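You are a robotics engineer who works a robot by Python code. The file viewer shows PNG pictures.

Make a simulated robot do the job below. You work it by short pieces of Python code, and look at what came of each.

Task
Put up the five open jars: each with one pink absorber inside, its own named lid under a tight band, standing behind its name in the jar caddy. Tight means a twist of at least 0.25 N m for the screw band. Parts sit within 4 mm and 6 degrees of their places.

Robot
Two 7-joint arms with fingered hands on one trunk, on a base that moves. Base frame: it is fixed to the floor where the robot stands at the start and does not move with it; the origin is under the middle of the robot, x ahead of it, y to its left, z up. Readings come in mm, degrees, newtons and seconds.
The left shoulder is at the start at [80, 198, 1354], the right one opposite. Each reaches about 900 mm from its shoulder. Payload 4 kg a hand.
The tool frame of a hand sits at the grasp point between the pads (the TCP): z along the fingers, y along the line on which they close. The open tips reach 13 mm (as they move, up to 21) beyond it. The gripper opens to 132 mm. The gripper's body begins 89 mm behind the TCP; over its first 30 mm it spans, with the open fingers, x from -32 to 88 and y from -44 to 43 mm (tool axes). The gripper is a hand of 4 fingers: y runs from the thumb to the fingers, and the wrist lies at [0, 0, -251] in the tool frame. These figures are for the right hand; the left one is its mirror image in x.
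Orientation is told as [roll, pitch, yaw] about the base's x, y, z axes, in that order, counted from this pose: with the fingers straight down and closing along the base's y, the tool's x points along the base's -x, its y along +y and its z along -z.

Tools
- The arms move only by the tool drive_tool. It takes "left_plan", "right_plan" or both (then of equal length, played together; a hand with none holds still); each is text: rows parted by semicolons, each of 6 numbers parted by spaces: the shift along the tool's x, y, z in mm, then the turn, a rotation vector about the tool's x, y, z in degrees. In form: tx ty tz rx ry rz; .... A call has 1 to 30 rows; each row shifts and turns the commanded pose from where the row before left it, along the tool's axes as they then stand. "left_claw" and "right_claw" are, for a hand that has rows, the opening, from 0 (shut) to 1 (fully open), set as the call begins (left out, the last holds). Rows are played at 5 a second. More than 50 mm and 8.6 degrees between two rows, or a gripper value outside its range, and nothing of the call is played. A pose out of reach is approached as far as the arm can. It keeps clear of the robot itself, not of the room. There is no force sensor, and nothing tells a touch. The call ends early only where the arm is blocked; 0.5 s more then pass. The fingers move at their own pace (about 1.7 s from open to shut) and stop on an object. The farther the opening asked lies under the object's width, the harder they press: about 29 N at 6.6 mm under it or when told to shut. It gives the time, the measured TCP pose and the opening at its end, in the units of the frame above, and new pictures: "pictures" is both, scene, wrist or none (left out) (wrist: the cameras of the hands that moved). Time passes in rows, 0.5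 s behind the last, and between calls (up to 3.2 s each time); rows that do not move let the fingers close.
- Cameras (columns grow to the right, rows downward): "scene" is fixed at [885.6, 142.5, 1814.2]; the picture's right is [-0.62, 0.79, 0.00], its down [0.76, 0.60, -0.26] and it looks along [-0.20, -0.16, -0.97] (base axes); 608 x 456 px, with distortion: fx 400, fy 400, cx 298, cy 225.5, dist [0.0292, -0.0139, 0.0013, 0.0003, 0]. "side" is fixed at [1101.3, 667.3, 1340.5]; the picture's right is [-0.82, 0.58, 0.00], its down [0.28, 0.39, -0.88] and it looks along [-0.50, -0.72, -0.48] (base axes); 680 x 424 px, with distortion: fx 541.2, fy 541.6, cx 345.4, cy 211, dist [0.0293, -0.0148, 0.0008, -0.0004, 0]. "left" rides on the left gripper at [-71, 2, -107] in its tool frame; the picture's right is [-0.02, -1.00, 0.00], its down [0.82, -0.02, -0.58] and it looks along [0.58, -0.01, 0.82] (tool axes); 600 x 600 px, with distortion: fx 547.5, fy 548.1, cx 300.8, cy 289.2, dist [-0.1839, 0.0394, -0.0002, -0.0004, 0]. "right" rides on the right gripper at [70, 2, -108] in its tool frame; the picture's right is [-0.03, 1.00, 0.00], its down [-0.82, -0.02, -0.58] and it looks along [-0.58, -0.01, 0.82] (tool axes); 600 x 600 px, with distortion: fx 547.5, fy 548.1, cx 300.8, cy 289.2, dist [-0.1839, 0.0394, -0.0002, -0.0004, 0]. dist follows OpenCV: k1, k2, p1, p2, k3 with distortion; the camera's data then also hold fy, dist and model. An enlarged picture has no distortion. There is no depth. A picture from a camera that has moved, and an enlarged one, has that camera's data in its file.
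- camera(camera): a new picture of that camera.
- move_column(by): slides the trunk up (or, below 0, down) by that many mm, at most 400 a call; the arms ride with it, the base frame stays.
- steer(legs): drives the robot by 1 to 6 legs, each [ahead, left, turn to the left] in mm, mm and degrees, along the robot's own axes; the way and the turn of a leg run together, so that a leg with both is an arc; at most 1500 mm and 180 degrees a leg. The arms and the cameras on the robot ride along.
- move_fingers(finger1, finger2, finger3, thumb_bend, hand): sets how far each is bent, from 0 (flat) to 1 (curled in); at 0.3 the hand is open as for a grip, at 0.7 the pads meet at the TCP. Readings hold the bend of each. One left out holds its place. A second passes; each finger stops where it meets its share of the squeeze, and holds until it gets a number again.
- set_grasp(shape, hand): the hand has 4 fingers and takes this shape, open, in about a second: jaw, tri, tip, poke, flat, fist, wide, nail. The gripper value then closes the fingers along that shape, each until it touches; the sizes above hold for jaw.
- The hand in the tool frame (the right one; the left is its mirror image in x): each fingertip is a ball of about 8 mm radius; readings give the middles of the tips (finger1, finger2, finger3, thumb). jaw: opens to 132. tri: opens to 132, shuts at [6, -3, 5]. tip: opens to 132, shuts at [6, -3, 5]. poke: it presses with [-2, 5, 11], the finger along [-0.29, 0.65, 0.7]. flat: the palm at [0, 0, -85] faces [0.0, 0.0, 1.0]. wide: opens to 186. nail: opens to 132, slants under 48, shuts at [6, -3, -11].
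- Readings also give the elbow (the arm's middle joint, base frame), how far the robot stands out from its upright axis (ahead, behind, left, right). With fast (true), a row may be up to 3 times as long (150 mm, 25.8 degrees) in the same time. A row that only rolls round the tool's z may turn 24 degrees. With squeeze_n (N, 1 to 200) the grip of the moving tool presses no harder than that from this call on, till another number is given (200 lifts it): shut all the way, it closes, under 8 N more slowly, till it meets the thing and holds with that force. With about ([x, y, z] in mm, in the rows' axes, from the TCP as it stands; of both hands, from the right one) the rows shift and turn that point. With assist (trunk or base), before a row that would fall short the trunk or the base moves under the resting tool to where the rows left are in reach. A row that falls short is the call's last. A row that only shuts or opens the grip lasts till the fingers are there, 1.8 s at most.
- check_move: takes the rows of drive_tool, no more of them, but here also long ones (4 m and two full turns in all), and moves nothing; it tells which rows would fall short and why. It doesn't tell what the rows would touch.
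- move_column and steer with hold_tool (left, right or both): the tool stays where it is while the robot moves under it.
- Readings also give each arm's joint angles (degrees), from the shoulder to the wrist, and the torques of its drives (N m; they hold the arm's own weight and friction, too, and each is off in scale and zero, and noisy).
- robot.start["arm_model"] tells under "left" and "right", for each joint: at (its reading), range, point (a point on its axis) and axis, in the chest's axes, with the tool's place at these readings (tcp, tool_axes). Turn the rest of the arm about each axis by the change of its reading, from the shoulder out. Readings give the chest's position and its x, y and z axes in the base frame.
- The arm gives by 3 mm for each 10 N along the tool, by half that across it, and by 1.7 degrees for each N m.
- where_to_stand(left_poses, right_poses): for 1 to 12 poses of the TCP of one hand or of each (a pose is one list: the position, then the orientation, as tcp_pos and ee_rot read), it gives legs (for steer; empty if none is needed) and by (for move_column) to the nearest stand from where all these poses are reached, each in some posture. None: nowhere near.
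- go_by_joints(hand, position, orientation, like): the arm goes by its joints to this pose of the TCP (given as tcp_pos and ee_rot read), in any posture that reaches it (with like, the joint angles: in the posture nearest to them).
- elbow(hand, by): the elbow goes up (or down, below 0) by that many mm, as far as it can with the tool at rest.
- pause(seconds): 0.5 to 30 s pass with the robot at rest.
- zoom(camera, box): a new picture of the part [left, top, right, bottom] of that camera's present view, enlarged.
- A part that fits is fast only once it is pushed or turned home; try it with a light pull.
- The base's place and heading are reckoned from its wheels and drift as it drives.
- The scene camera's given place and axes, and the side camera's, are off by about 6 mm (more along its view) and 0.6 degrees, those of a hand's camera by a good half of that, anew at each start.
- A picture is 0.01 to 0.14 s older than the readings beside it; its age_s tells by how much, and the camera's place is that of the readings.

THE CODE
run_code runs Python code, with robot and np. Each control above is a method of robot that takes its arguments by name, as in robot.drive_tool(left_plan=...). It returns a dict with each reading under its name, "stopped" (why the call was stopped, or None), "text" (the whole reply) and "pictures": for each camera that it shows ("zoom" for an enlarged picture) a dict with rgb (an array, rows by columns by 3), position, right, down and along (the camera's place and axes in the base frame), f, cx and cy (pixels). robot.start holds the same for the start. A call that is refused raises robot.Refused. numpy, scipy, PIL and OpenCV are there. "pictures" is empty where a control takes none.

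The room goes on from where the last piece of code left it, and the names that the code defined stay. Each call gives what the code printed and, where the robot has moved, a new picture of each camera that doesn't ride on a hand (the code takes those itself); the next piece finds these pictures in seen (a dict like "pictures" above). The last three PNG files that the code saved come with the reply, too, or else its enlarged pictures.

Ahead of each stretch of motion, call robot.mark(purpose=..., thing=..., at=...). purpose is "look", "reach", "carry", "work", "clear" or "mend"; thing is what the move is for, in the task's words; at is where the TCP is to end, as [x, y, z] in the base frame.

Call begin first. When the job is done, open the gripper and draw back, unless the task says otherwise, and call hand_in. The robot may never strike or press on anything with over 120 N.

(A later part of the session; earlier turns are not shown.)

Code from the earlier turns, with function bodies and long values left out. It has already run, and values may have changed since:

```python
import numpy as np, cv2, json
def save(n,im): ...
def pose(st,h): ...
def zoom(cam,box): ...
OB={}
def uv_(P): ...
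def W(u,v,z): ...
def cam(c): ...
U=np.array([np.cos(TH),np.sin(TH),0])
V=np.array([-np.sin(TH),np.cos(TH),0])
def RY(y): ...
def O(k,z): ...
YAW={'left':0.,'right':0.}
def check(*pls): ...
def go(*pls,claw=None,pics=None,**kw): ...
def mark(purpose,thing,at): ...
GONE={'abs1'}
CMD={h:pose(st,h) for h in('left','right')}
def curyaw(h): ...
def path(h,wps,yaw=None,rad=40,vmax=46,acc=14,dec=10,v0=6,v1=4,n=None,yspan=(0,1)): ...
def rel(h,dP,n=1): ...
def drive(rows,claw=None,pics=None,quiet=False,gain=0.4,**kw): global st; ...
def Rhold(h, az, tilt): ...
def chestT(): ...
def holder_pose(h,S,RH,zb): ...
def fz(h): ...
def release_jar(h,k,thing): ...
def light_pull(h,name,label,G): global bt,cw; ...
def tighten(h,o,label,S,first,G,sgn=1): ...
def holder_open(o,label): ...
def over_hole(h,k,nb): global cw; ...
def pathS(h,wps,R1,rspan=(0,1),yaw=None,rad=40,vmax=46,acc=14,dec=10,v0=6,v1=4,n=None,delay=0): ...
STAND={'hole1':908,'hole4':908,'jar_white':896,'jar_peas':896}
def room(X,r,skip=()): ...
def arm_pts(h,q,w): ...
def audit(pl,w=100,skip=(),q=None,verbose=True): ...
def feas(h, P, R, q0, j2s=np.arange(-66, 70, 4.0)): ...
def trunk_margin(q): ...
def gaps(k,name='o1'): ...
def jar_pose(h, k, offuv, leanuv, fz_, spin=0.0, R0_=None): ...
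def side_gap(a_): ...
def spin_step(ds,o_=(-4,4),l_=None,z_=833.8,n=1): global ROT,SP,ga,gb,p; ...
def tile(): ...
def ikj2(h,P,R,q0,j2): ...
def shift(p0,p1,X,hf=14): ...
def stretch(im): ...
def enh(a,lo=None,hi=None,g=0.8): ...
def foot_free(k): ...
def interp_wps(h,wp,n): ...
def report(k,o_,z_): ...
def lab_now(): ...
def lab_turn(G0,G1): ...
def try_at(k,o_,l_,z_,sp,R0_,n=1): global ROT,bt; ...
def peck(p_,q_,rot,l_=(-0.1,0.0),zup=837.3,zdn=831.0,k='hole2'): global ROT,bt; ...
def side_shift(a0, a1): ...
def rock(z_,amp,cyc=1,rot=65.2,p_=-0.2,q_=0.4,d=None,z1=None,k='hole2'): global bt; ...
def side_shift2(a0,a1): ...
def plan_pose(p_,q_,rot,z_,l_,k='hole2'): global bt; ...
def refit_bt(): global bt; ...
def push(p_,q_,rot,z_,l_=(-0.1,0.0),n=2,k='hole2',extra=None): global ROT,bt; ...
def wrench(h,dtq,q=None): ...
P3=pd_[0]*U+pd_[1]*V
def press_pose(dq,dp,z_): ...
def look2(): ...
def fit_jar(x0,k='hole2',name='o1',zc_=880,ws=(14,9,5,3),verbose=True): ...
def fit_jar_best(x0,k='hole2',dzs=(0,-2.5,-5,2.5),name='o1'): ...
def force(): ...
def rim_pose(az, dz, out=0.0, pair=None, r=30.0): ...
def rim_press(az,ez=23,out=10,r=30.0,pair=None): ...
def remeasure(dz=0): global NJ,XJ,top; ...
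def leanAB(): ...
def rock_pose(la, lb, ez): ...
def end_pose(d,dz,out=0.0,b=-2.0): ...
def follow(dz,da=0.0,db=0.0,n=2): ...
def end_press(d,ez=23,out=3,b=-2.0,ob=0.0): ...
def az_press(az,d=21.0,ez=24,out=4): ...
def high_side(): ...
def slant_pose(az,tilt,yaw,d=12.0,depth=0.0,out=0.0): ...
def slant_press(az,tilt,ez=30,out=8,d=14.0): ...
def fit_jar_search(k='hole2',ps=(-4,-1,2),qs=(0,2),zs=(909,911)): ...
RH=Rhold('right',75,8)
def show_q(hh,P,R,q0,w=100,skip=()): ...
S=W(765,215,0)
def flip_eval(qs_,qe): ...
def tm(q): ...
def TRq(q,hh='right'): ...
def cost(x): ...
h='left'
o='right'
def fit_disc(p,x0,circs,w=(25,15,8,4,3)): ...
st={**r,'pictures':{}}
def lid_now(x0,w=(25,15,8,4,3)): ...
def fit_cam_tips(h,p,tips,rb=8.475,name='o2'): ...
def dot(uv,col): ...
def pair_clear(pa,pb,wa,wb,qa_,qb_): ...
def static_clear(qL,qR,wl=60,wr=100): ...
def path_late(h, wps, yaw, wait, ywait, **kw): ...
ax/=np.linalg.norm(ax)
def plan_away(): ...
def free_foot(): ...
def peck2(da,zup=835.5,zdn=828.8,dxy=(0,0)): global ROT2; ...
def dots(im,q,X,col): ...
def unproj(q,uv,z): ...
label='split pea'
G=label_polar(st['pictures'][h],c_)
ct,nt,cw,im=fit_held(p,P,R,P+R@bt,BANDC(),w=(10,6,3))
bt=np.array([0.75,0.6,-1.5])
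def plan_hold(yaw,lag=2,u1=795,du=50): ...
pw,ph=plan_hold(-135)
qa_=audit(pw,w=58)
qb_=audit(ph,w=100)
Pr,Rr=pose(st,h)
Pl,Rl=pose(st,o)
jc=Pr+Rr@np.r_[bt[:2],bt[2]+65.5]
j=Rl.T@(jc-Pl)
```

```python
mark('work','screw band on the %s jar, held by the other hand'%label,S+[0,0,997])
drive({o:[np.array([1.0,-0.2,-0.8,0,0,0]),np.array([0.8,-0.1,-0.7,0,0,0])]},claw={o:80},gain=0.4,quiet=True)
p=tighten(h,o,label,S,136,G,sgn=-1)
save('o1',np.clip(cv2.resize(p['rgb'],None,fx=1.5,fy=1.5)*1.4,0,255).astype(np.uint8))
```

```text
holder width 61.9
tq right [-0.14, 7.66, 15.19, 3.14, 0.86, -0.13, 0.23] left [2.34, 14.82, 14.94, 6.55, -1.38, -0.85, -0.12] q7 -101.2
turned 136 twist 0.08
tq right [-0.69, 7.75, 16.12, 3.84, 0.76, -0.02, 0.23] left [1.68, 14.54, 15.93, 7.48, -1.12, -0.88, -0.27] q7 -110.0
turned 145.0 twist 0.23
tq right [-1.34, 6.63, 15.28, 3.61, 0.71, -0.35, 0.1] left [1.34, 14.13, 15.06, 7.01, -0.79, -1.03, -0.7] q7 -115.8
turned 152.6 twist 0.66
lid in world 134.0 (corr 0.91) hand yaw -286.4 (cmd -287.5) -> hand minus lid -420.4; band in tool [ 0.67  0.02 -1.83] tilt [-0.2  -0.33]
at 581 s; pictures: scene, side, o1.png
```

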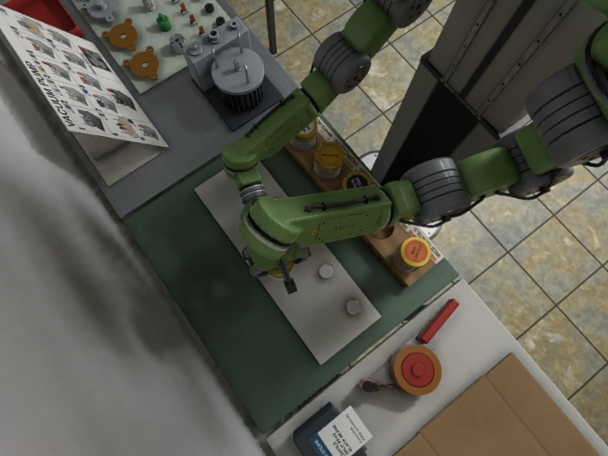

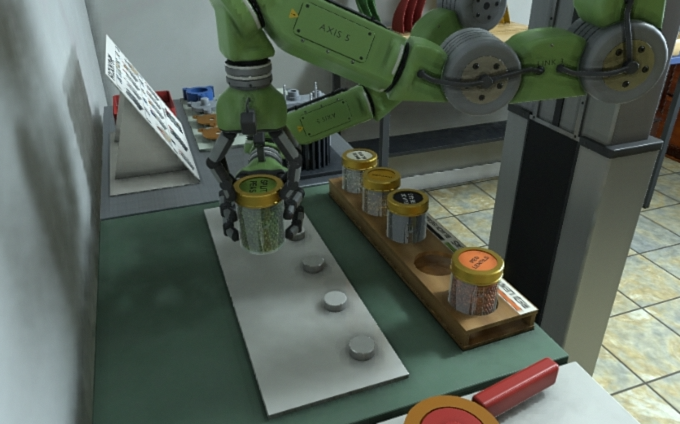

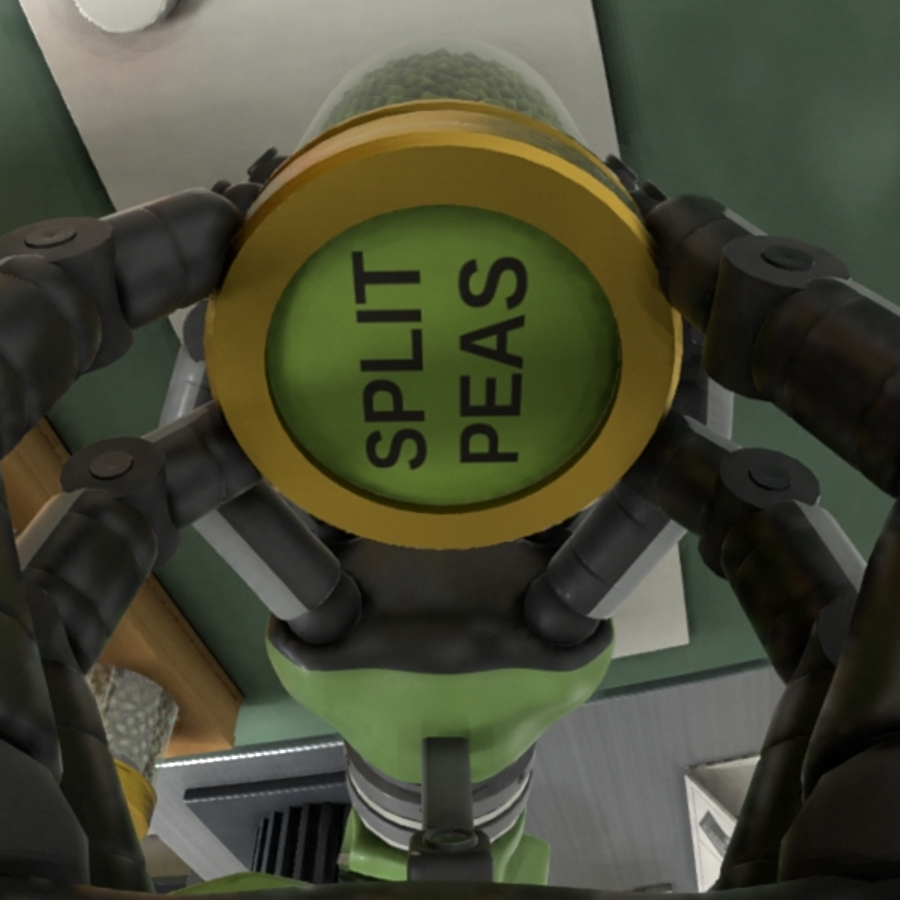

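```python
c,A=chestT(); bt=np.array([0.7,0.5,-1.6]); print(YAW,curyaw(h))
HPn=CMD[o][0]
def plan_away2():
    HPn=CMD[o][0]
    return pathS(o,[HPn-72*ax+[0,0,14],HPn-165*ax+40*U+[0,0,150],W(780,-90,1130)],Rhold(o,60,8),rspan=(0.4,1),rad=[45,110],vmax=40,acc=9,dec=7,v0=5,v1=4)
ph=plan_away2(); qb_=audit(ph,w=100); print([trunk_margin(q) for q in qb_])
for yaw in (-270,):
    Hh=O('hole3',0)-RY(yaw)@np.r_[bt[:2],0]
    pw=path(h,[W(700,262,990),Hh+75*U+[0,0,953],Hh+[0,0,951],Hh+[0,0,944]],yaw,rad=[60,60,6],vmax=26,acc=2.2,dec=3,v0=1,v1=2,yspan=(0.1,0.9))
    qa_=audit(pw,w=58)
    for q,(P,R) in zip(qa_,pw['wps']): print(uv_(P).round(0),round(P[2]),q.round(0),trunk_margin(q))
    print(pair_clear(pw,ph,58,100,qa_,qb_)); print(check(pw,ph))
    for z_ in (944,907): print(feas(h,Hh+[0,0,z_],RY(yaw),qa_[-1]).round(0))
```

```text
{'left': -287.6, 'right': 85} -287.5496741931861
right n 14 end q [  42.  -22.   86.   36.  130. -129.   55.] err 0.0 {'hole0': (66, 0), 'pump': (38, 4)}
[33, 32, 30, 29, 28, 26, 26, 28, 34, 40, 45, 48, 49, 47]
left n 21 end q [ -31.  -65.   63.  116.   62. -150.  -88.] err 0.0 {'hole4': (51, 15), 'hole2': (54, 20)}
[764. 216.] 996 [ -20.   -8.   79.   42.   61. -149. -117.] 72
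[761. 219.] 996 [ -20.   -9.   80.   43.   61. -149. -117.] 70
[756. 222.] 995 [ -19.  -11.   81.   43.   61. -150. -116.] 67
[749. 227.] 994 [ -19.  -14.   83.   44.   62. -150. -115.] 63
[741. 233.] 994 [ -19.  -17.   85.   46.   62. -150. -114.] 59
[730. 239.] 992 [ -18.  -21.   87.   48.   62. -151. -114.] 55
[718. 246.] 990 [ -18.  -25.   89.   51.   62. -151. -113.] 53
[703. 253.] 988 [ -17.  -31.   91.   54.   62. -151. -112.] 52
[685. 259.] 984 [ -17.  -36.   92.   58.   62. -151. -111.] 52
[666. 264.] 980 [ -17.  -42.   92.   64.   62. -150. -110.] 52
[644. 268.] 974 [ -18.  -48.   92.   70.   61. -149. -109.] 53
[620. 271.] 967 [ -19.  -54.   91.   76.   60. -148. -109.] 55
[596. 273.] 961 [ -20.  -60.   89.   83.   58. -146. -108.] 58
[573. 275.] 957 [ -22.  -65.   87.   89.   57. -144. -107.] 61
[553. 276.] 954 [ -23.  -66.   82.   96.   58. -146. -103.] 64
[536. 276.] 952 [ -25.  -66.   76.  103.   60. -148.  -98.] 68
[521. 276.] 952 [ -27.  -66.   72.  108.   62. -150.  -94.] 71
[509. 276.] 951 [ -28.  -66.   68.  112.   63. -151.  -90.] 74
[500. 276.] 951 [ -30.  -66.   66.  114.   63. -152.  -87.] 76
[496. 276.] 947 [ -31.  -66.   64.  116.   62. -151.  -87.] 77
[495. 276.] 944 [ -31.  -65.   63.  116.   62. -150.  -88.] 77
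[(20, 10), (16, 11), (21, 21), (41, 41), (69, 63), (83, 88), (102, 123), (136, 165), (176, 209), (215, 250), (244, 285), (267, 315), (283, 339), (274, 350), (265, 346), (258, 343), (252, 339), (248, 337), (245, 336), (244, 337), (245, 339)]
every row is in reach
[[ -31.  -66.   64.  115.   61. -149.  -89.]
 [ -31.  -62.   59.  118.   65. -154.  -84.]
 [ -31.  -58.   55.  121.   71. -161.  -78.]]
[[ -31.  -66.   61.  111.   50. -135.  -99.]
 [ -31.  -62.   56.  114.   53. -139.  -97.]
 [ -31.  -58.   51.  117.   56. -143.  -94.]
 [ -31.  -54.   46.  121.   59. -147.  -90.]
 [ -31.  -50.   40.  124.   63. -151.  -87.]
 [ -31.  -46.   34.  127.   67. -156.  -83.]
 [ -31.  -42.   29.  131.   72. -161.  -78.]]
at 581 s; pictures: scene, side
```

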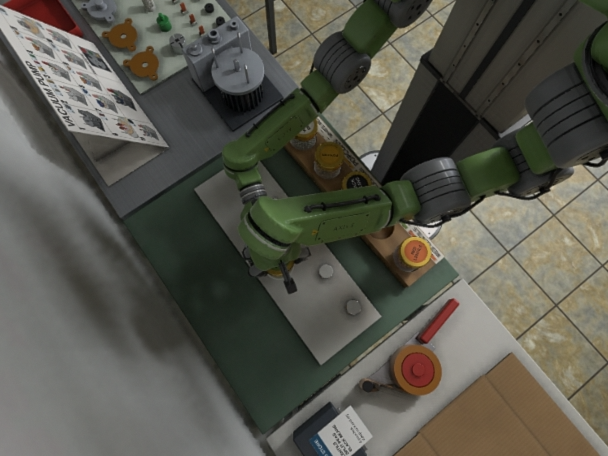

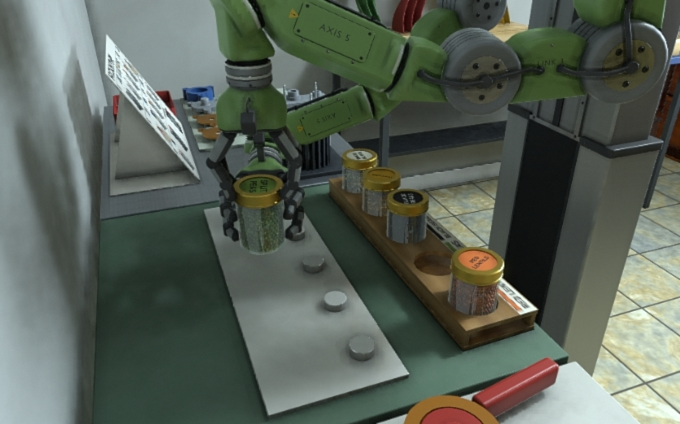

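```python
holder_open(o,label); print(st['right_grip_width'])
assert st['right_grip_width']>92
ph=plan_away2(); yaw=-270; Hh=O('hole3',0)-RY(yaw)@np.r_[bt[:2],0]
pw=path(h,[W(700,262,990),Hh+75*U+[0,0,953],Hh+[0,0,951],Hh+[0,0,944]],yaw,rad=[60,60,6],vmax=26,acc=2.2,dec=3,v0=1,v1=2,yspan=(0.1,0.9))
mark('carry','split pea jar into the caddy',O('hole3',908))
go(pw,ph,pics='wrist')
d,fzv=over_hole(h,'hole3',())
print('d (UV)',uv_(d),'foot',fzv,'band centre - hole UV',uv_(cw[:2]-OB['hole3']))
a_,b_=gaps('hole3','o2')
x,m=fit_jar(np.r_[OB['hole3'],pose(st,h)[0][2]+2,0,0],'hole3','o3',zc_=900,ws=(14,9,5,3)); print('foot',x[2]-98.5)
```

```text
98.2
left meas-cmd [-0.32 -0.58  1.5 ] [-0.09  0.02 -0.38]
right meas-cmd [-0.71  0.31  0.1 ] [-0.03  0.11  0.42]
left uvz [495.32 275.42 945.5 ] rpy [ 0.    0.1  89.62] w 57.3 q [-30.7, -66.7, 64.8, 114.2, 59.2, -146.7, -90.8] 
   tq [1.01, -1.45, 9.4, 6.77, -0.05, -0.12, -0.04] tips [[-18.1, 36.0, 3.5], [17.9, 36.3, 4.5], [18.9, -37.4, 5.0], [-19.8, -37.0, 4.2]]
right uvz [ 779.23  -89.88 1130.1 ] rpy [  -0.4    81.9  -119.98] w 98.2 q [42.1, -21.5, 84.6, 36.5, 130.6, -129.6, 54.8] 
   tq [-1.26, 9.22, 16.95, 3.24, 0.73, 0.79, 0.21] tips [[17.8, 57.6, 6.5], [-18.3, 58.2, 4.9], [-17.7, -58.1, 5.2], [18.3, -58.1, 4.8]]
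clock 588.2 stopped None chest z 1350.1
left rows 21 err [-0.32 -0.58  1.5 ]
right rows 14 err [-0.71  0.31  0.1 ]
held: centre in tool [ 0.79 -0.44 -2.7 ] tilt in tool (deg) [ 0.62 -0.65] world [548.53 142.53 948.2 ] world tilt [ 0.5  -0.67] med px 0.27 n 92
held seen at [548.13 142.05] shift [-0.4  -0.48] [('held:side', 24, 0.3), ('held:near', 24, 0.1)]
hole shift [-0.74 -1.73] med 0.14 foot - hole [0.91 0.36] foot z 849.6999875868439
d (UV) [-0.79 -0.58] foot 849.1499937934219 band centre - hole UV [ 0.77 -0.72]
band top z 948.0  top p,q 1.0 -0.6  at plate p,q 0.3 -0.5 lean p,q 0.4 -0.0  med 0.36 n 199
foot 849.4754410186541
at 588 s; pictures: scene, side, o1.png, o2.png, o3.png
```

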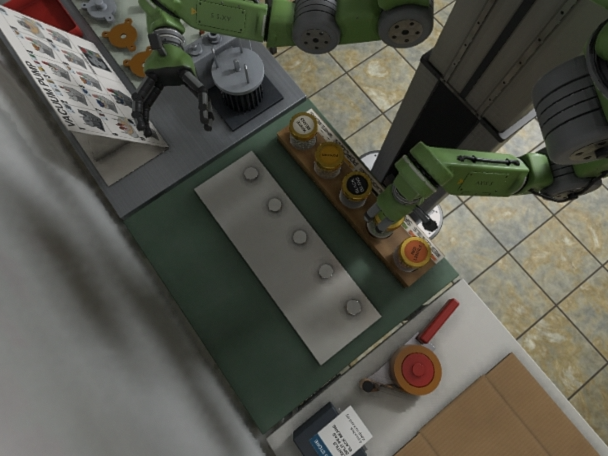

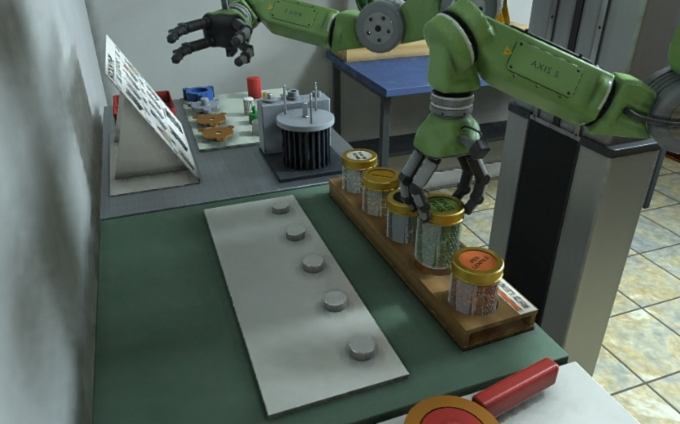

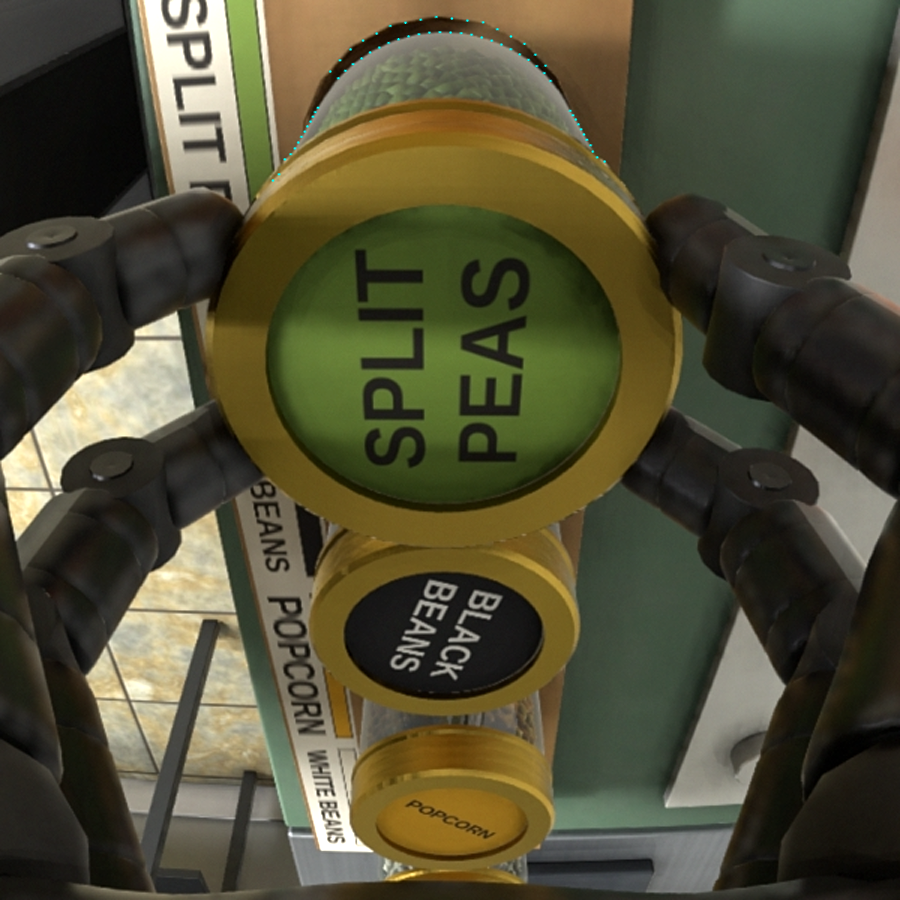

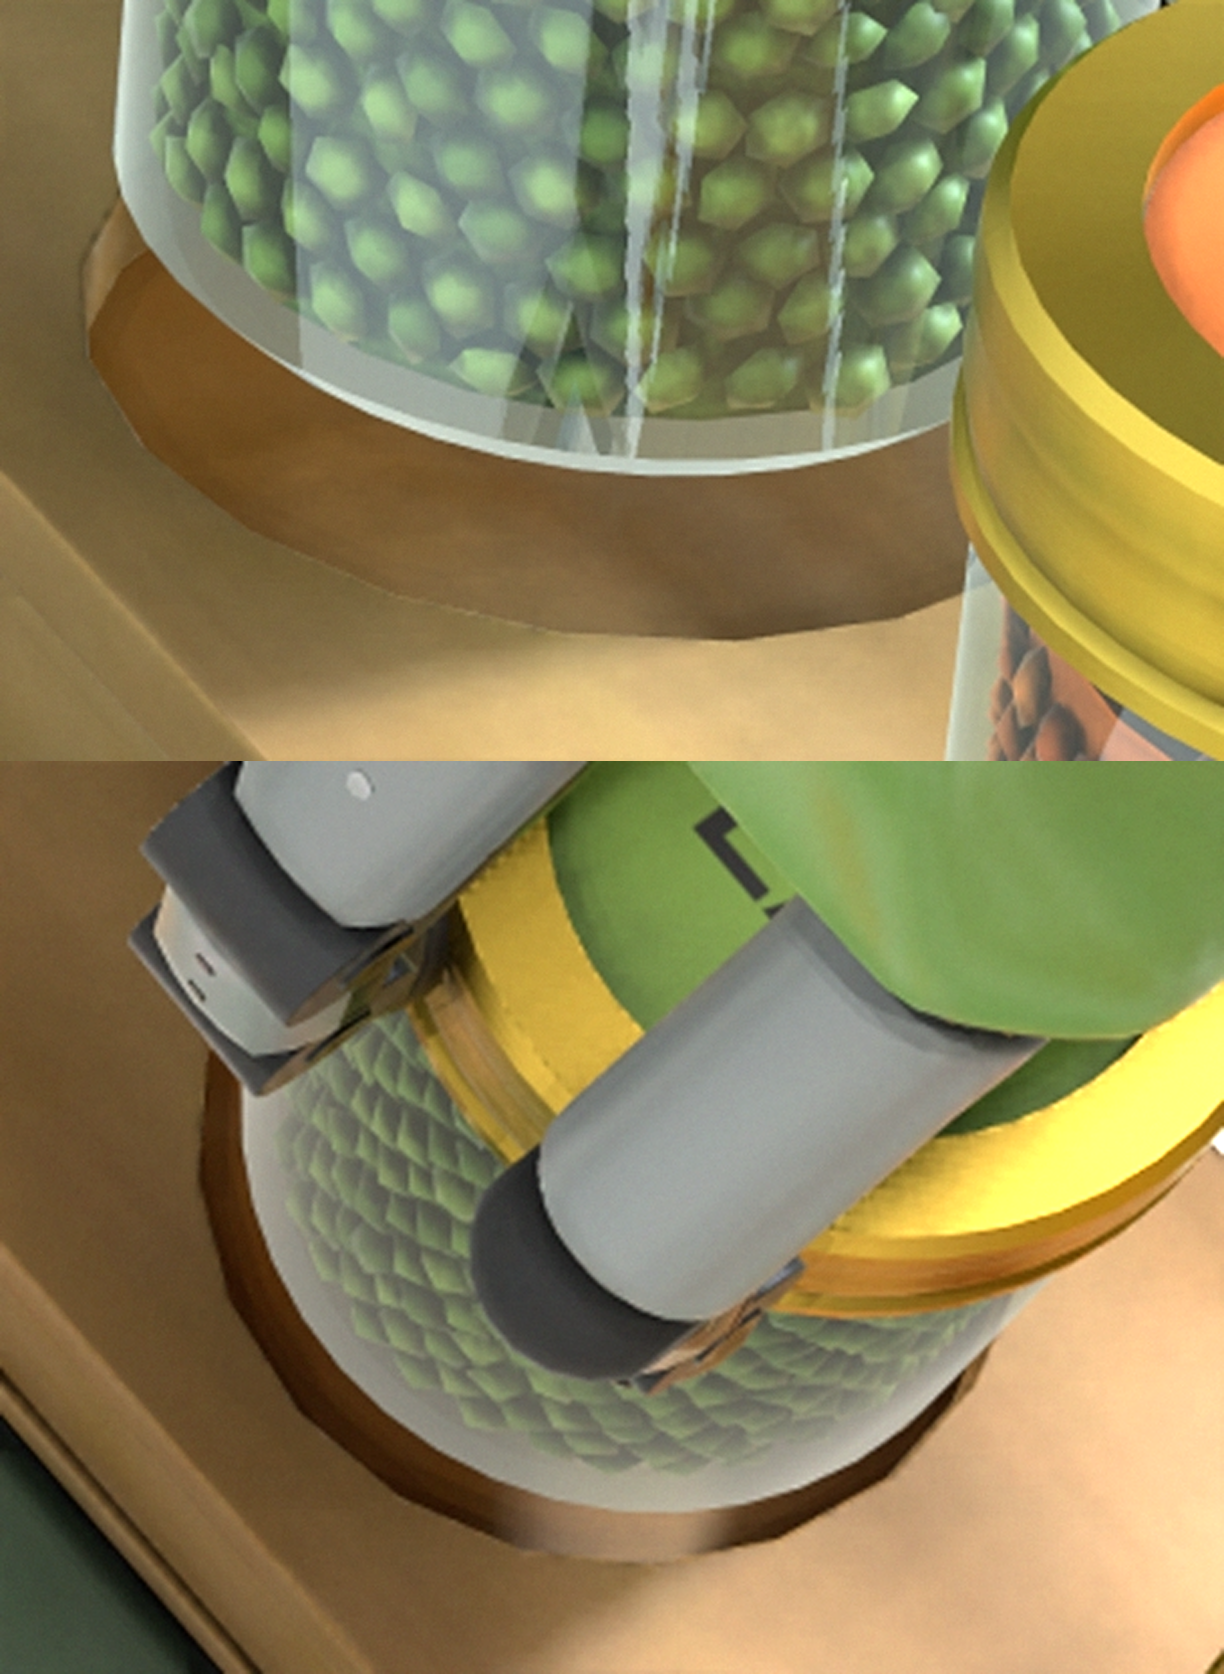

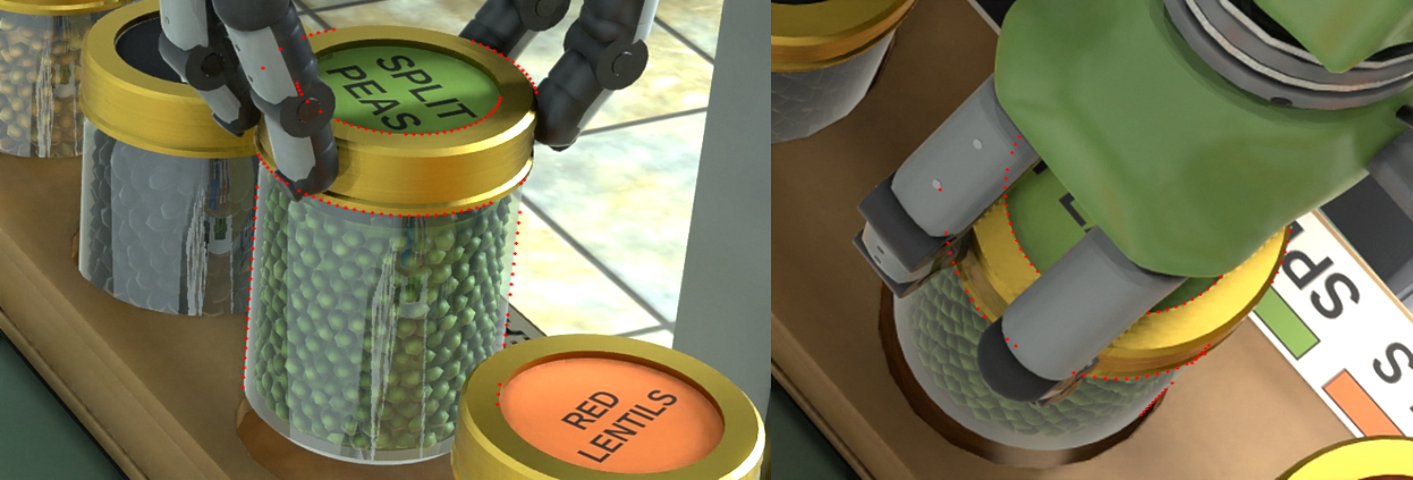

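```python
z0=fz(h); tq0=np.array(st[h+'_joint torques']); print(z0)
dd=(-0.6*U-0.3*V)[:2]; dz=829.5-849.4
rows=rel(h,[dd[0],dd[1],dz*0.27])+rel(h,[0,0,dz*0.3])+rel(h,[0,0,dz*0.2])+rel(h,[0,0,dz*0.13])+rel(h,[0,0,dz*0.1])
drive({h:rows},pics='wrist',gain=0)
print('give',round(fz(h)-z0,1),'dtq',np.array(st[h+'_joint torques'])-tq0)
x,m=fit_jar(np.r_[OB['hole3'],pose(st,h)[0][2]+2,0,0],'hole3','o1',zc_=890,ws=(14,9,5,3)); print('foot',x[2]-98.5)
```

```text
0.9007718989704472
left meas-cmd [-0.53 -0.5  -1.7 ] [ 0.04 -0.01  0.27]
left uvz [494.42 274.88 923.  ] rpy [ 0.    0.   90.12] w 57.4 q [-31.1, -63.4, 59.0, 114.4, 55.5, -142.1, -93.6] 
   tq [-0.11, -1.54, 8.55, 6.96, 0.08, 0.1, 0.03] tips [[-18.1, 36.0, 3.5], [17.9, 36.3, 4.5], [18.9, -37.4, 5.0], [-19.8, -37.0, 4.2]]
clock 590.5 stopped None chest z 1350.1
give -2.6 dtq [-1.12 -0.09 -0.85  0.19  0.13  0.22  0.07]
band top z 926.5  top p,q 0.3 -0.2  at plate p,q 0.2 0.2 lean p,q 0.0 -0.2  med 0.30 n 196
foot 828.0156911453993
at 590 s; pictures: scene, side, o1.png
```

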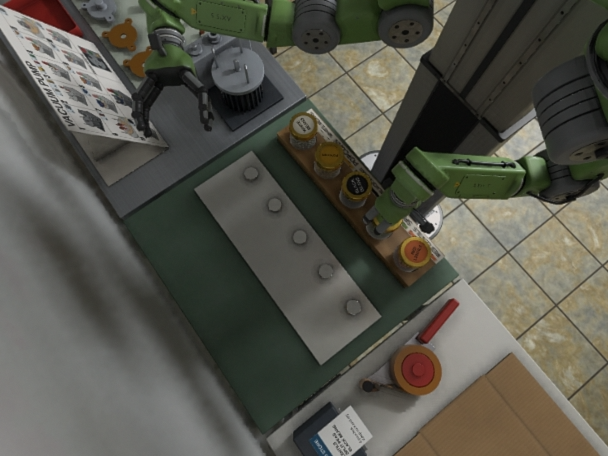

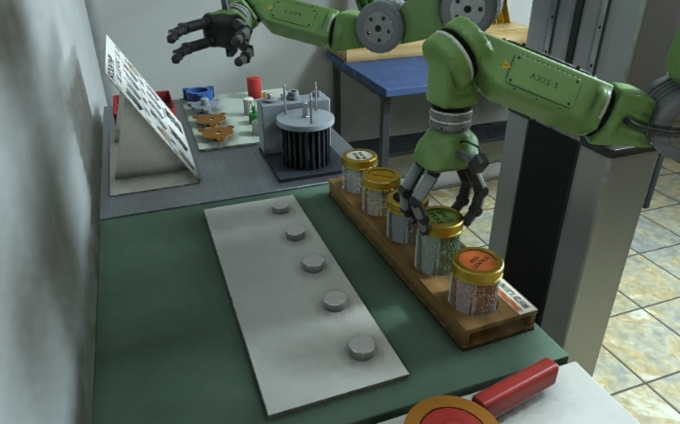

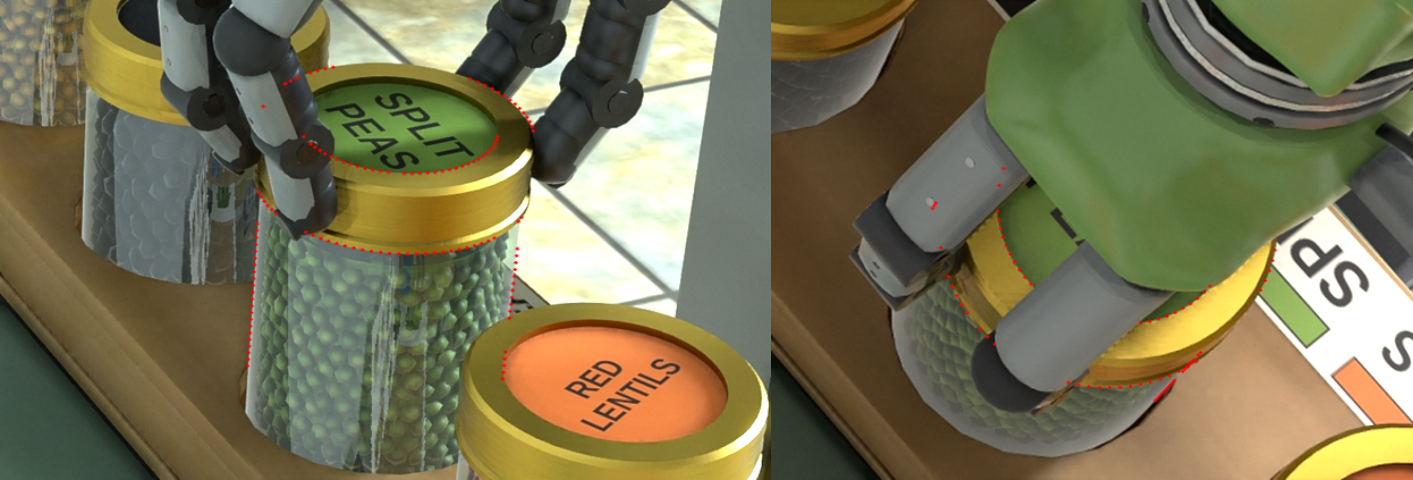

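```python
z0=-0.5; tq0=np.array(st[h+'_joint torques'])
drive({h:rel(h,[0,0,-9],2)},gain=0,quiet=True)
print('give',round(fz(h)-z0,1),'dtq',np.array(st[h+'_joint torques'])-tq0)
x,m=fit_jar(np.r_[OB['hole3'],pose(st,h)[0][2]+3,0,0],'hole3','o1',zc_=885,ws=(14,9,5,3)); f=x[2]-98.5; print('foot',f)
if f<821:
    dz=810.0-2.0-f
    drive({h:rel(h,[0,0,dz*.45])+rel(h,[0,0,dz*.33])+rel(h,[0,0,dz*.22])},gain=0,quiet=True)
    print('give',round(fz(h)-z0,1),'dtq',np.array(st[h+'_joint torques'])-tq0)
    x,m=fit_jar(np.r_[OB['hole3'],pose(st,h)[0][2]+2,0,0],'hole3','o1',zc_=880,ws=(14,9,5,3)); f=x[2]-98.5; print('foot',f)
```

```text
give 0.7 dtq [-0.46  1.59 -0.11 -0.14 -0.24  0.05 -0.04]
band top z 917.7  top p,q 0.3 -0.8  at plate p,q 0.2 -0.0 lean p,q 0.0 -0.6  med 0.27 n 197
foot 819.2189607428667
give 1.8 dtq [ 0.31 -0.03 -1.53 -0.59  0.03  0.15 -0.08]
band top z 908.5  top p,q 0.3 -0.1  at plate p,q 0.3 -0.1 lean p,q -0.0 -0.0  med 0.29 n 194
foot 809.9929494082221
at 593 s; pictures: scene, side, o1.png
```

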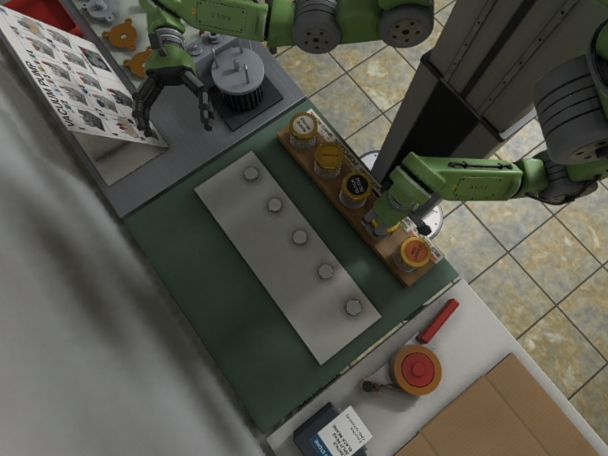

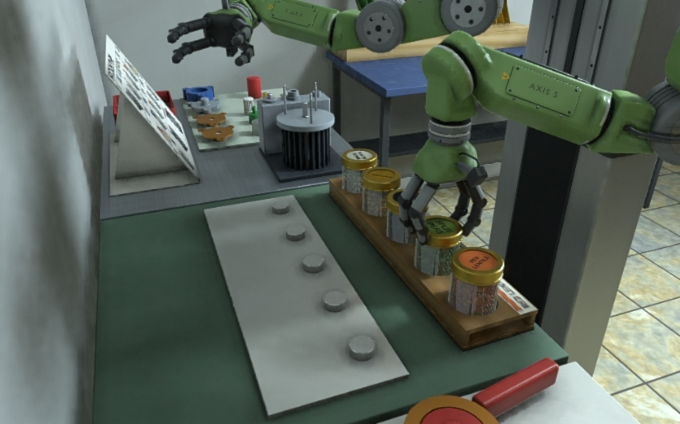

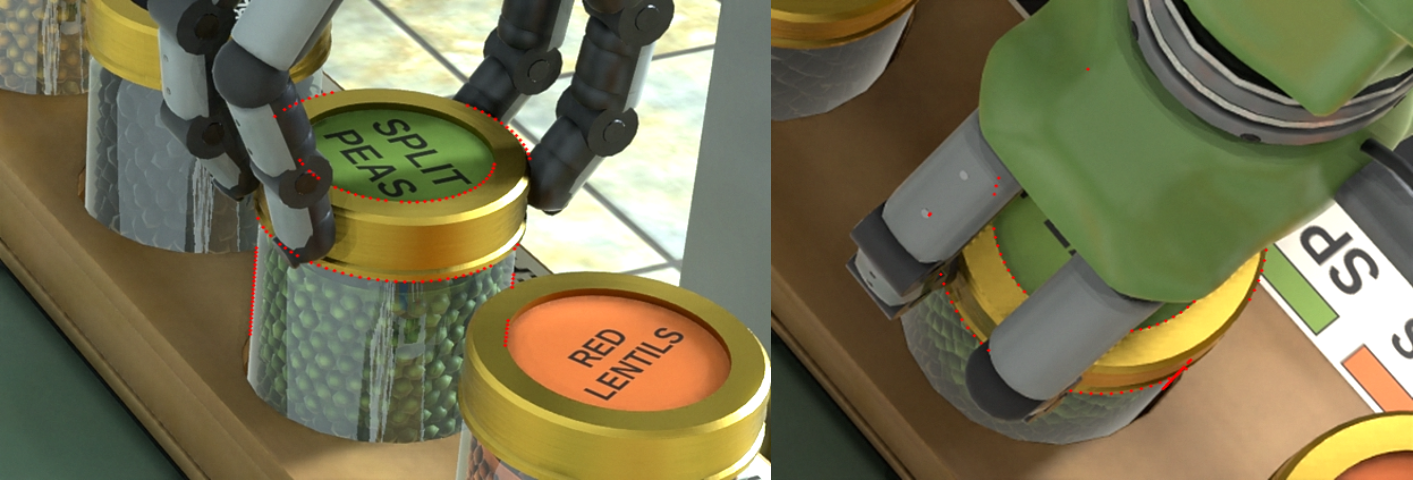

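```python
release_jar(h,'hole3','split pea jar'); STAND['hole3']=908.5; c,A=chestT()
P=CMD[h][0]; E=W(770,300,1010)
pl=path(h,[P+[0,0,40],P+90*U+[0,0,55],E],yaw=curyaw(h),rad=[20,60],v0=5,acc=9,dec=8,v1=4,vmax=40)
qs_=audit(pl,w=80); print([trunk_margin(q) for q in qs_],[round(room(*arm_pts(h,q,80))['hole3']) for q in qs_],[static_clear(q,np.array(st['right_joint angles']),80) for q in qs_][-1])
assert min(trunk_margin(q) for q in qs_)>=10
mark('clear','jar caddy',E)
go(pl,pics='wrist')
```

```text
left n 12 end q [  -9.   -9.   76.   51.   72. -162.  -99.] err 0.0 {'hole4': (51, 0), 'hole2': (50, 0), 'hole3': (3, 0), 'caddy': (60, 0)}
[78, 77, 73, 65, 58, 51, 45, 40, 43, 54, 64, 70] [3, 13, 24, 30, 38, 62, 95, 129, 158, 176, 179, 181] 292
left meas-cmd [ 1.35  0.1  -0.29] [0.05 0.19 0.24]
left uvz [ 771.28  300.44 1009.7 ] rpy [ 0.2   0.   90.22] w 78.7 q [-8.7, -9.8, 76.3, 50.4, 70.6, -159.9, -100.9] 
   tq [-0.1, 12.12, 13.32, 6.0, -0.21, -0.02, -0.06] tips [[-17.7, 47.3, 4.7], [17.3, 47.4, 4.8], [18.0, -46.6, 4.5], [-18.6, -47.4, 5.2]]
clock 596.8 stopped None chest z 1355.5
left rows 12 err [ 1.35  0.1  -0.3 ]
at 597 s; pictures: scene, side
```

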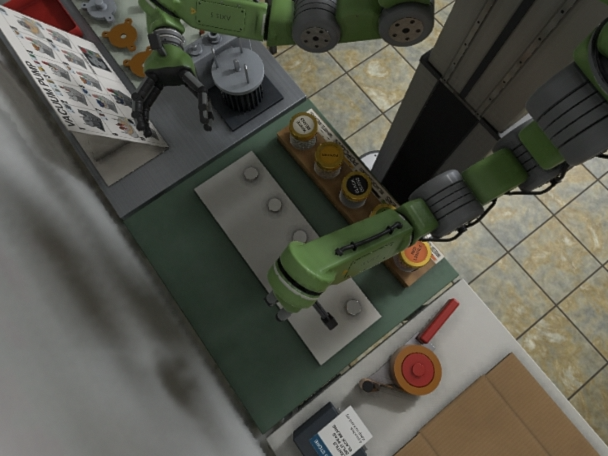

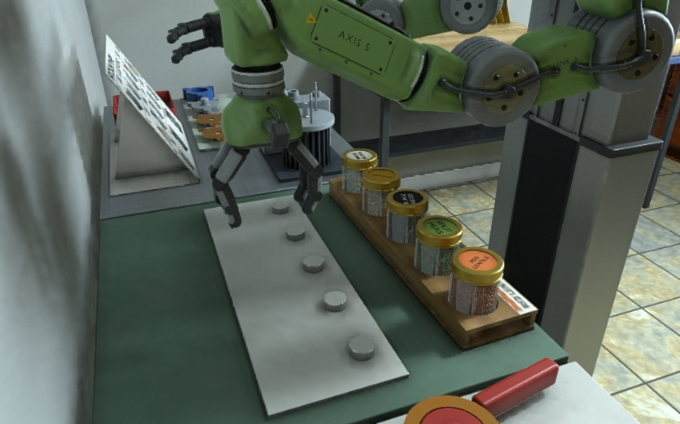

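```python
for k in range(5):
    print('hole',k,end=' '); x,m=fit_jar(np.r_[OB['hole%d'%k]+( -2.5*P3[:2] if k==2 else 0),908.7,0,0],'hole%d'%k,None,ws=(9,5,3))
a_=zoom('side',[315,135,555,360]); b_=zoom('scene',[265,100,465,295])
A1=np.clip(a_['rgb']*1.6,0,255).astype(np.uint8); B1=np.clip(b_['rgb']*1.7,0,255).astype(np.uint8)
save('o1',cv2.resize(A1,None,fx=2,fy=2,interpolation=cv2.INTER_CUBIC)); save('o2',cv2.resize(B1,None,fx=2,fy=2,interpolation=cv2.INTER_CUBIC))
s0=robot.start['pictures']; sn=cam('scene'); dn=cam('side')
top=np.hstack([s0['scene']['rgb'],sn['rgb']]); bot=np.hstack([s0['side']['rgb'],dn['rgb']]); bot=cv2.resize(bot,(top.shape[1],int(bot.shape[0]*top.shape[1]/bot.shape[1])))
save('o3',np.clip(np.vstack([top,bot])*1.4,0,255).astype(np.uint8))
```

```text
hole 0 band top z 908.5  top p,q 0.4 0.3  at plate p,q 0.3 0.4 lean p,q 0.1 -0.0  med 0.25 n 263
hole 1 band top z 908.5  top p,q 0.9 -0.0  at plate p,q 0.9 -0.1 lean p,q 0.0 0.0  med 0.27 n 270
hole 2 band top z 909.0  top p,q -0.8 -0.5  at plate p,q -0.2 0.5 lean p,q -0.5 -0.8  med 0.27 n 273
hole 3 band top z 908.4  top p,q 0.1 -0.1  at plate p,q 0.2 0.0 lean p,q -0.1 -0.1  med 0.28 n 212
hole 4 band top z 908.6  top p,q -0.6 -0.7  at plate p,q -0.6 -0.7 lean p,q -0.0 0.0  med 0.27 n 262
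at 597 s; pictures: o1.png, o2.png, o3.png
```

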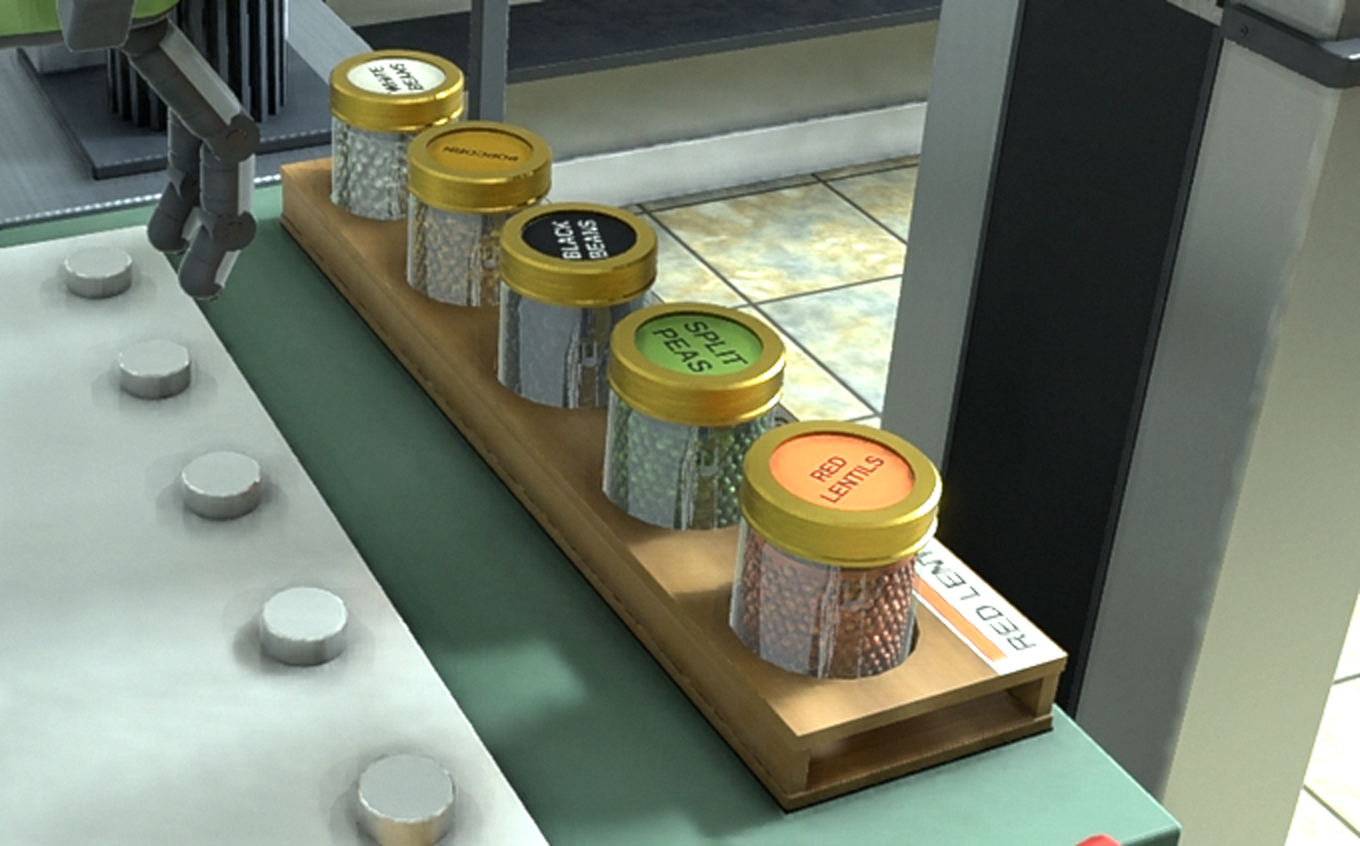

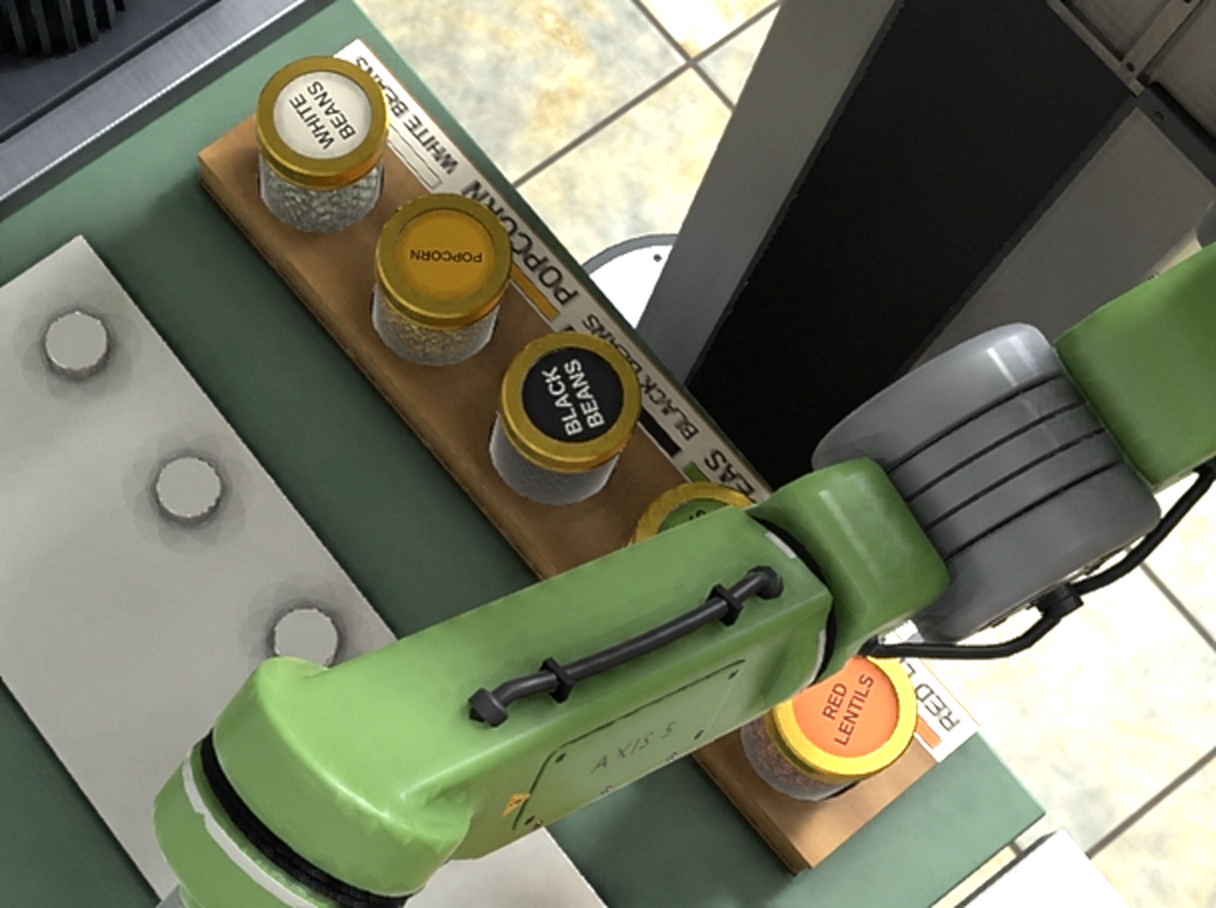

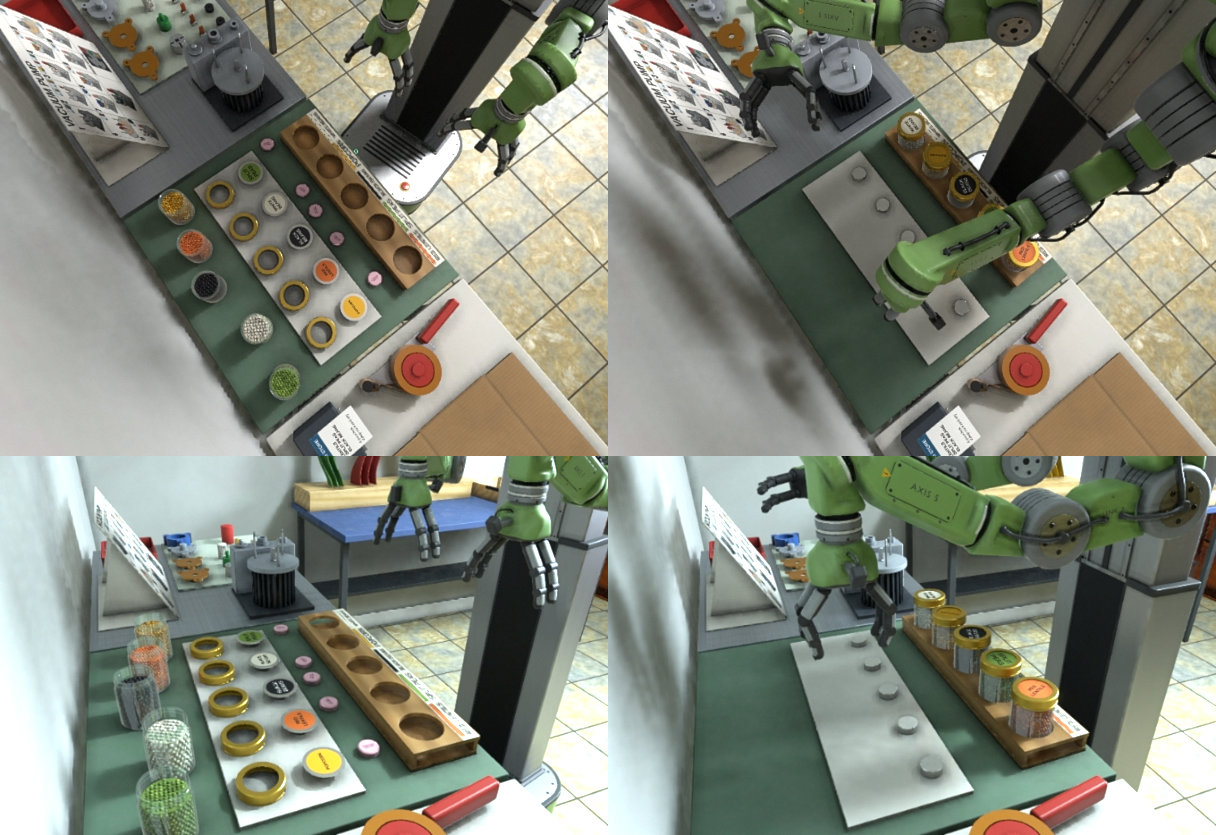

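Request:
hand_in()

```text
Handed in.
```

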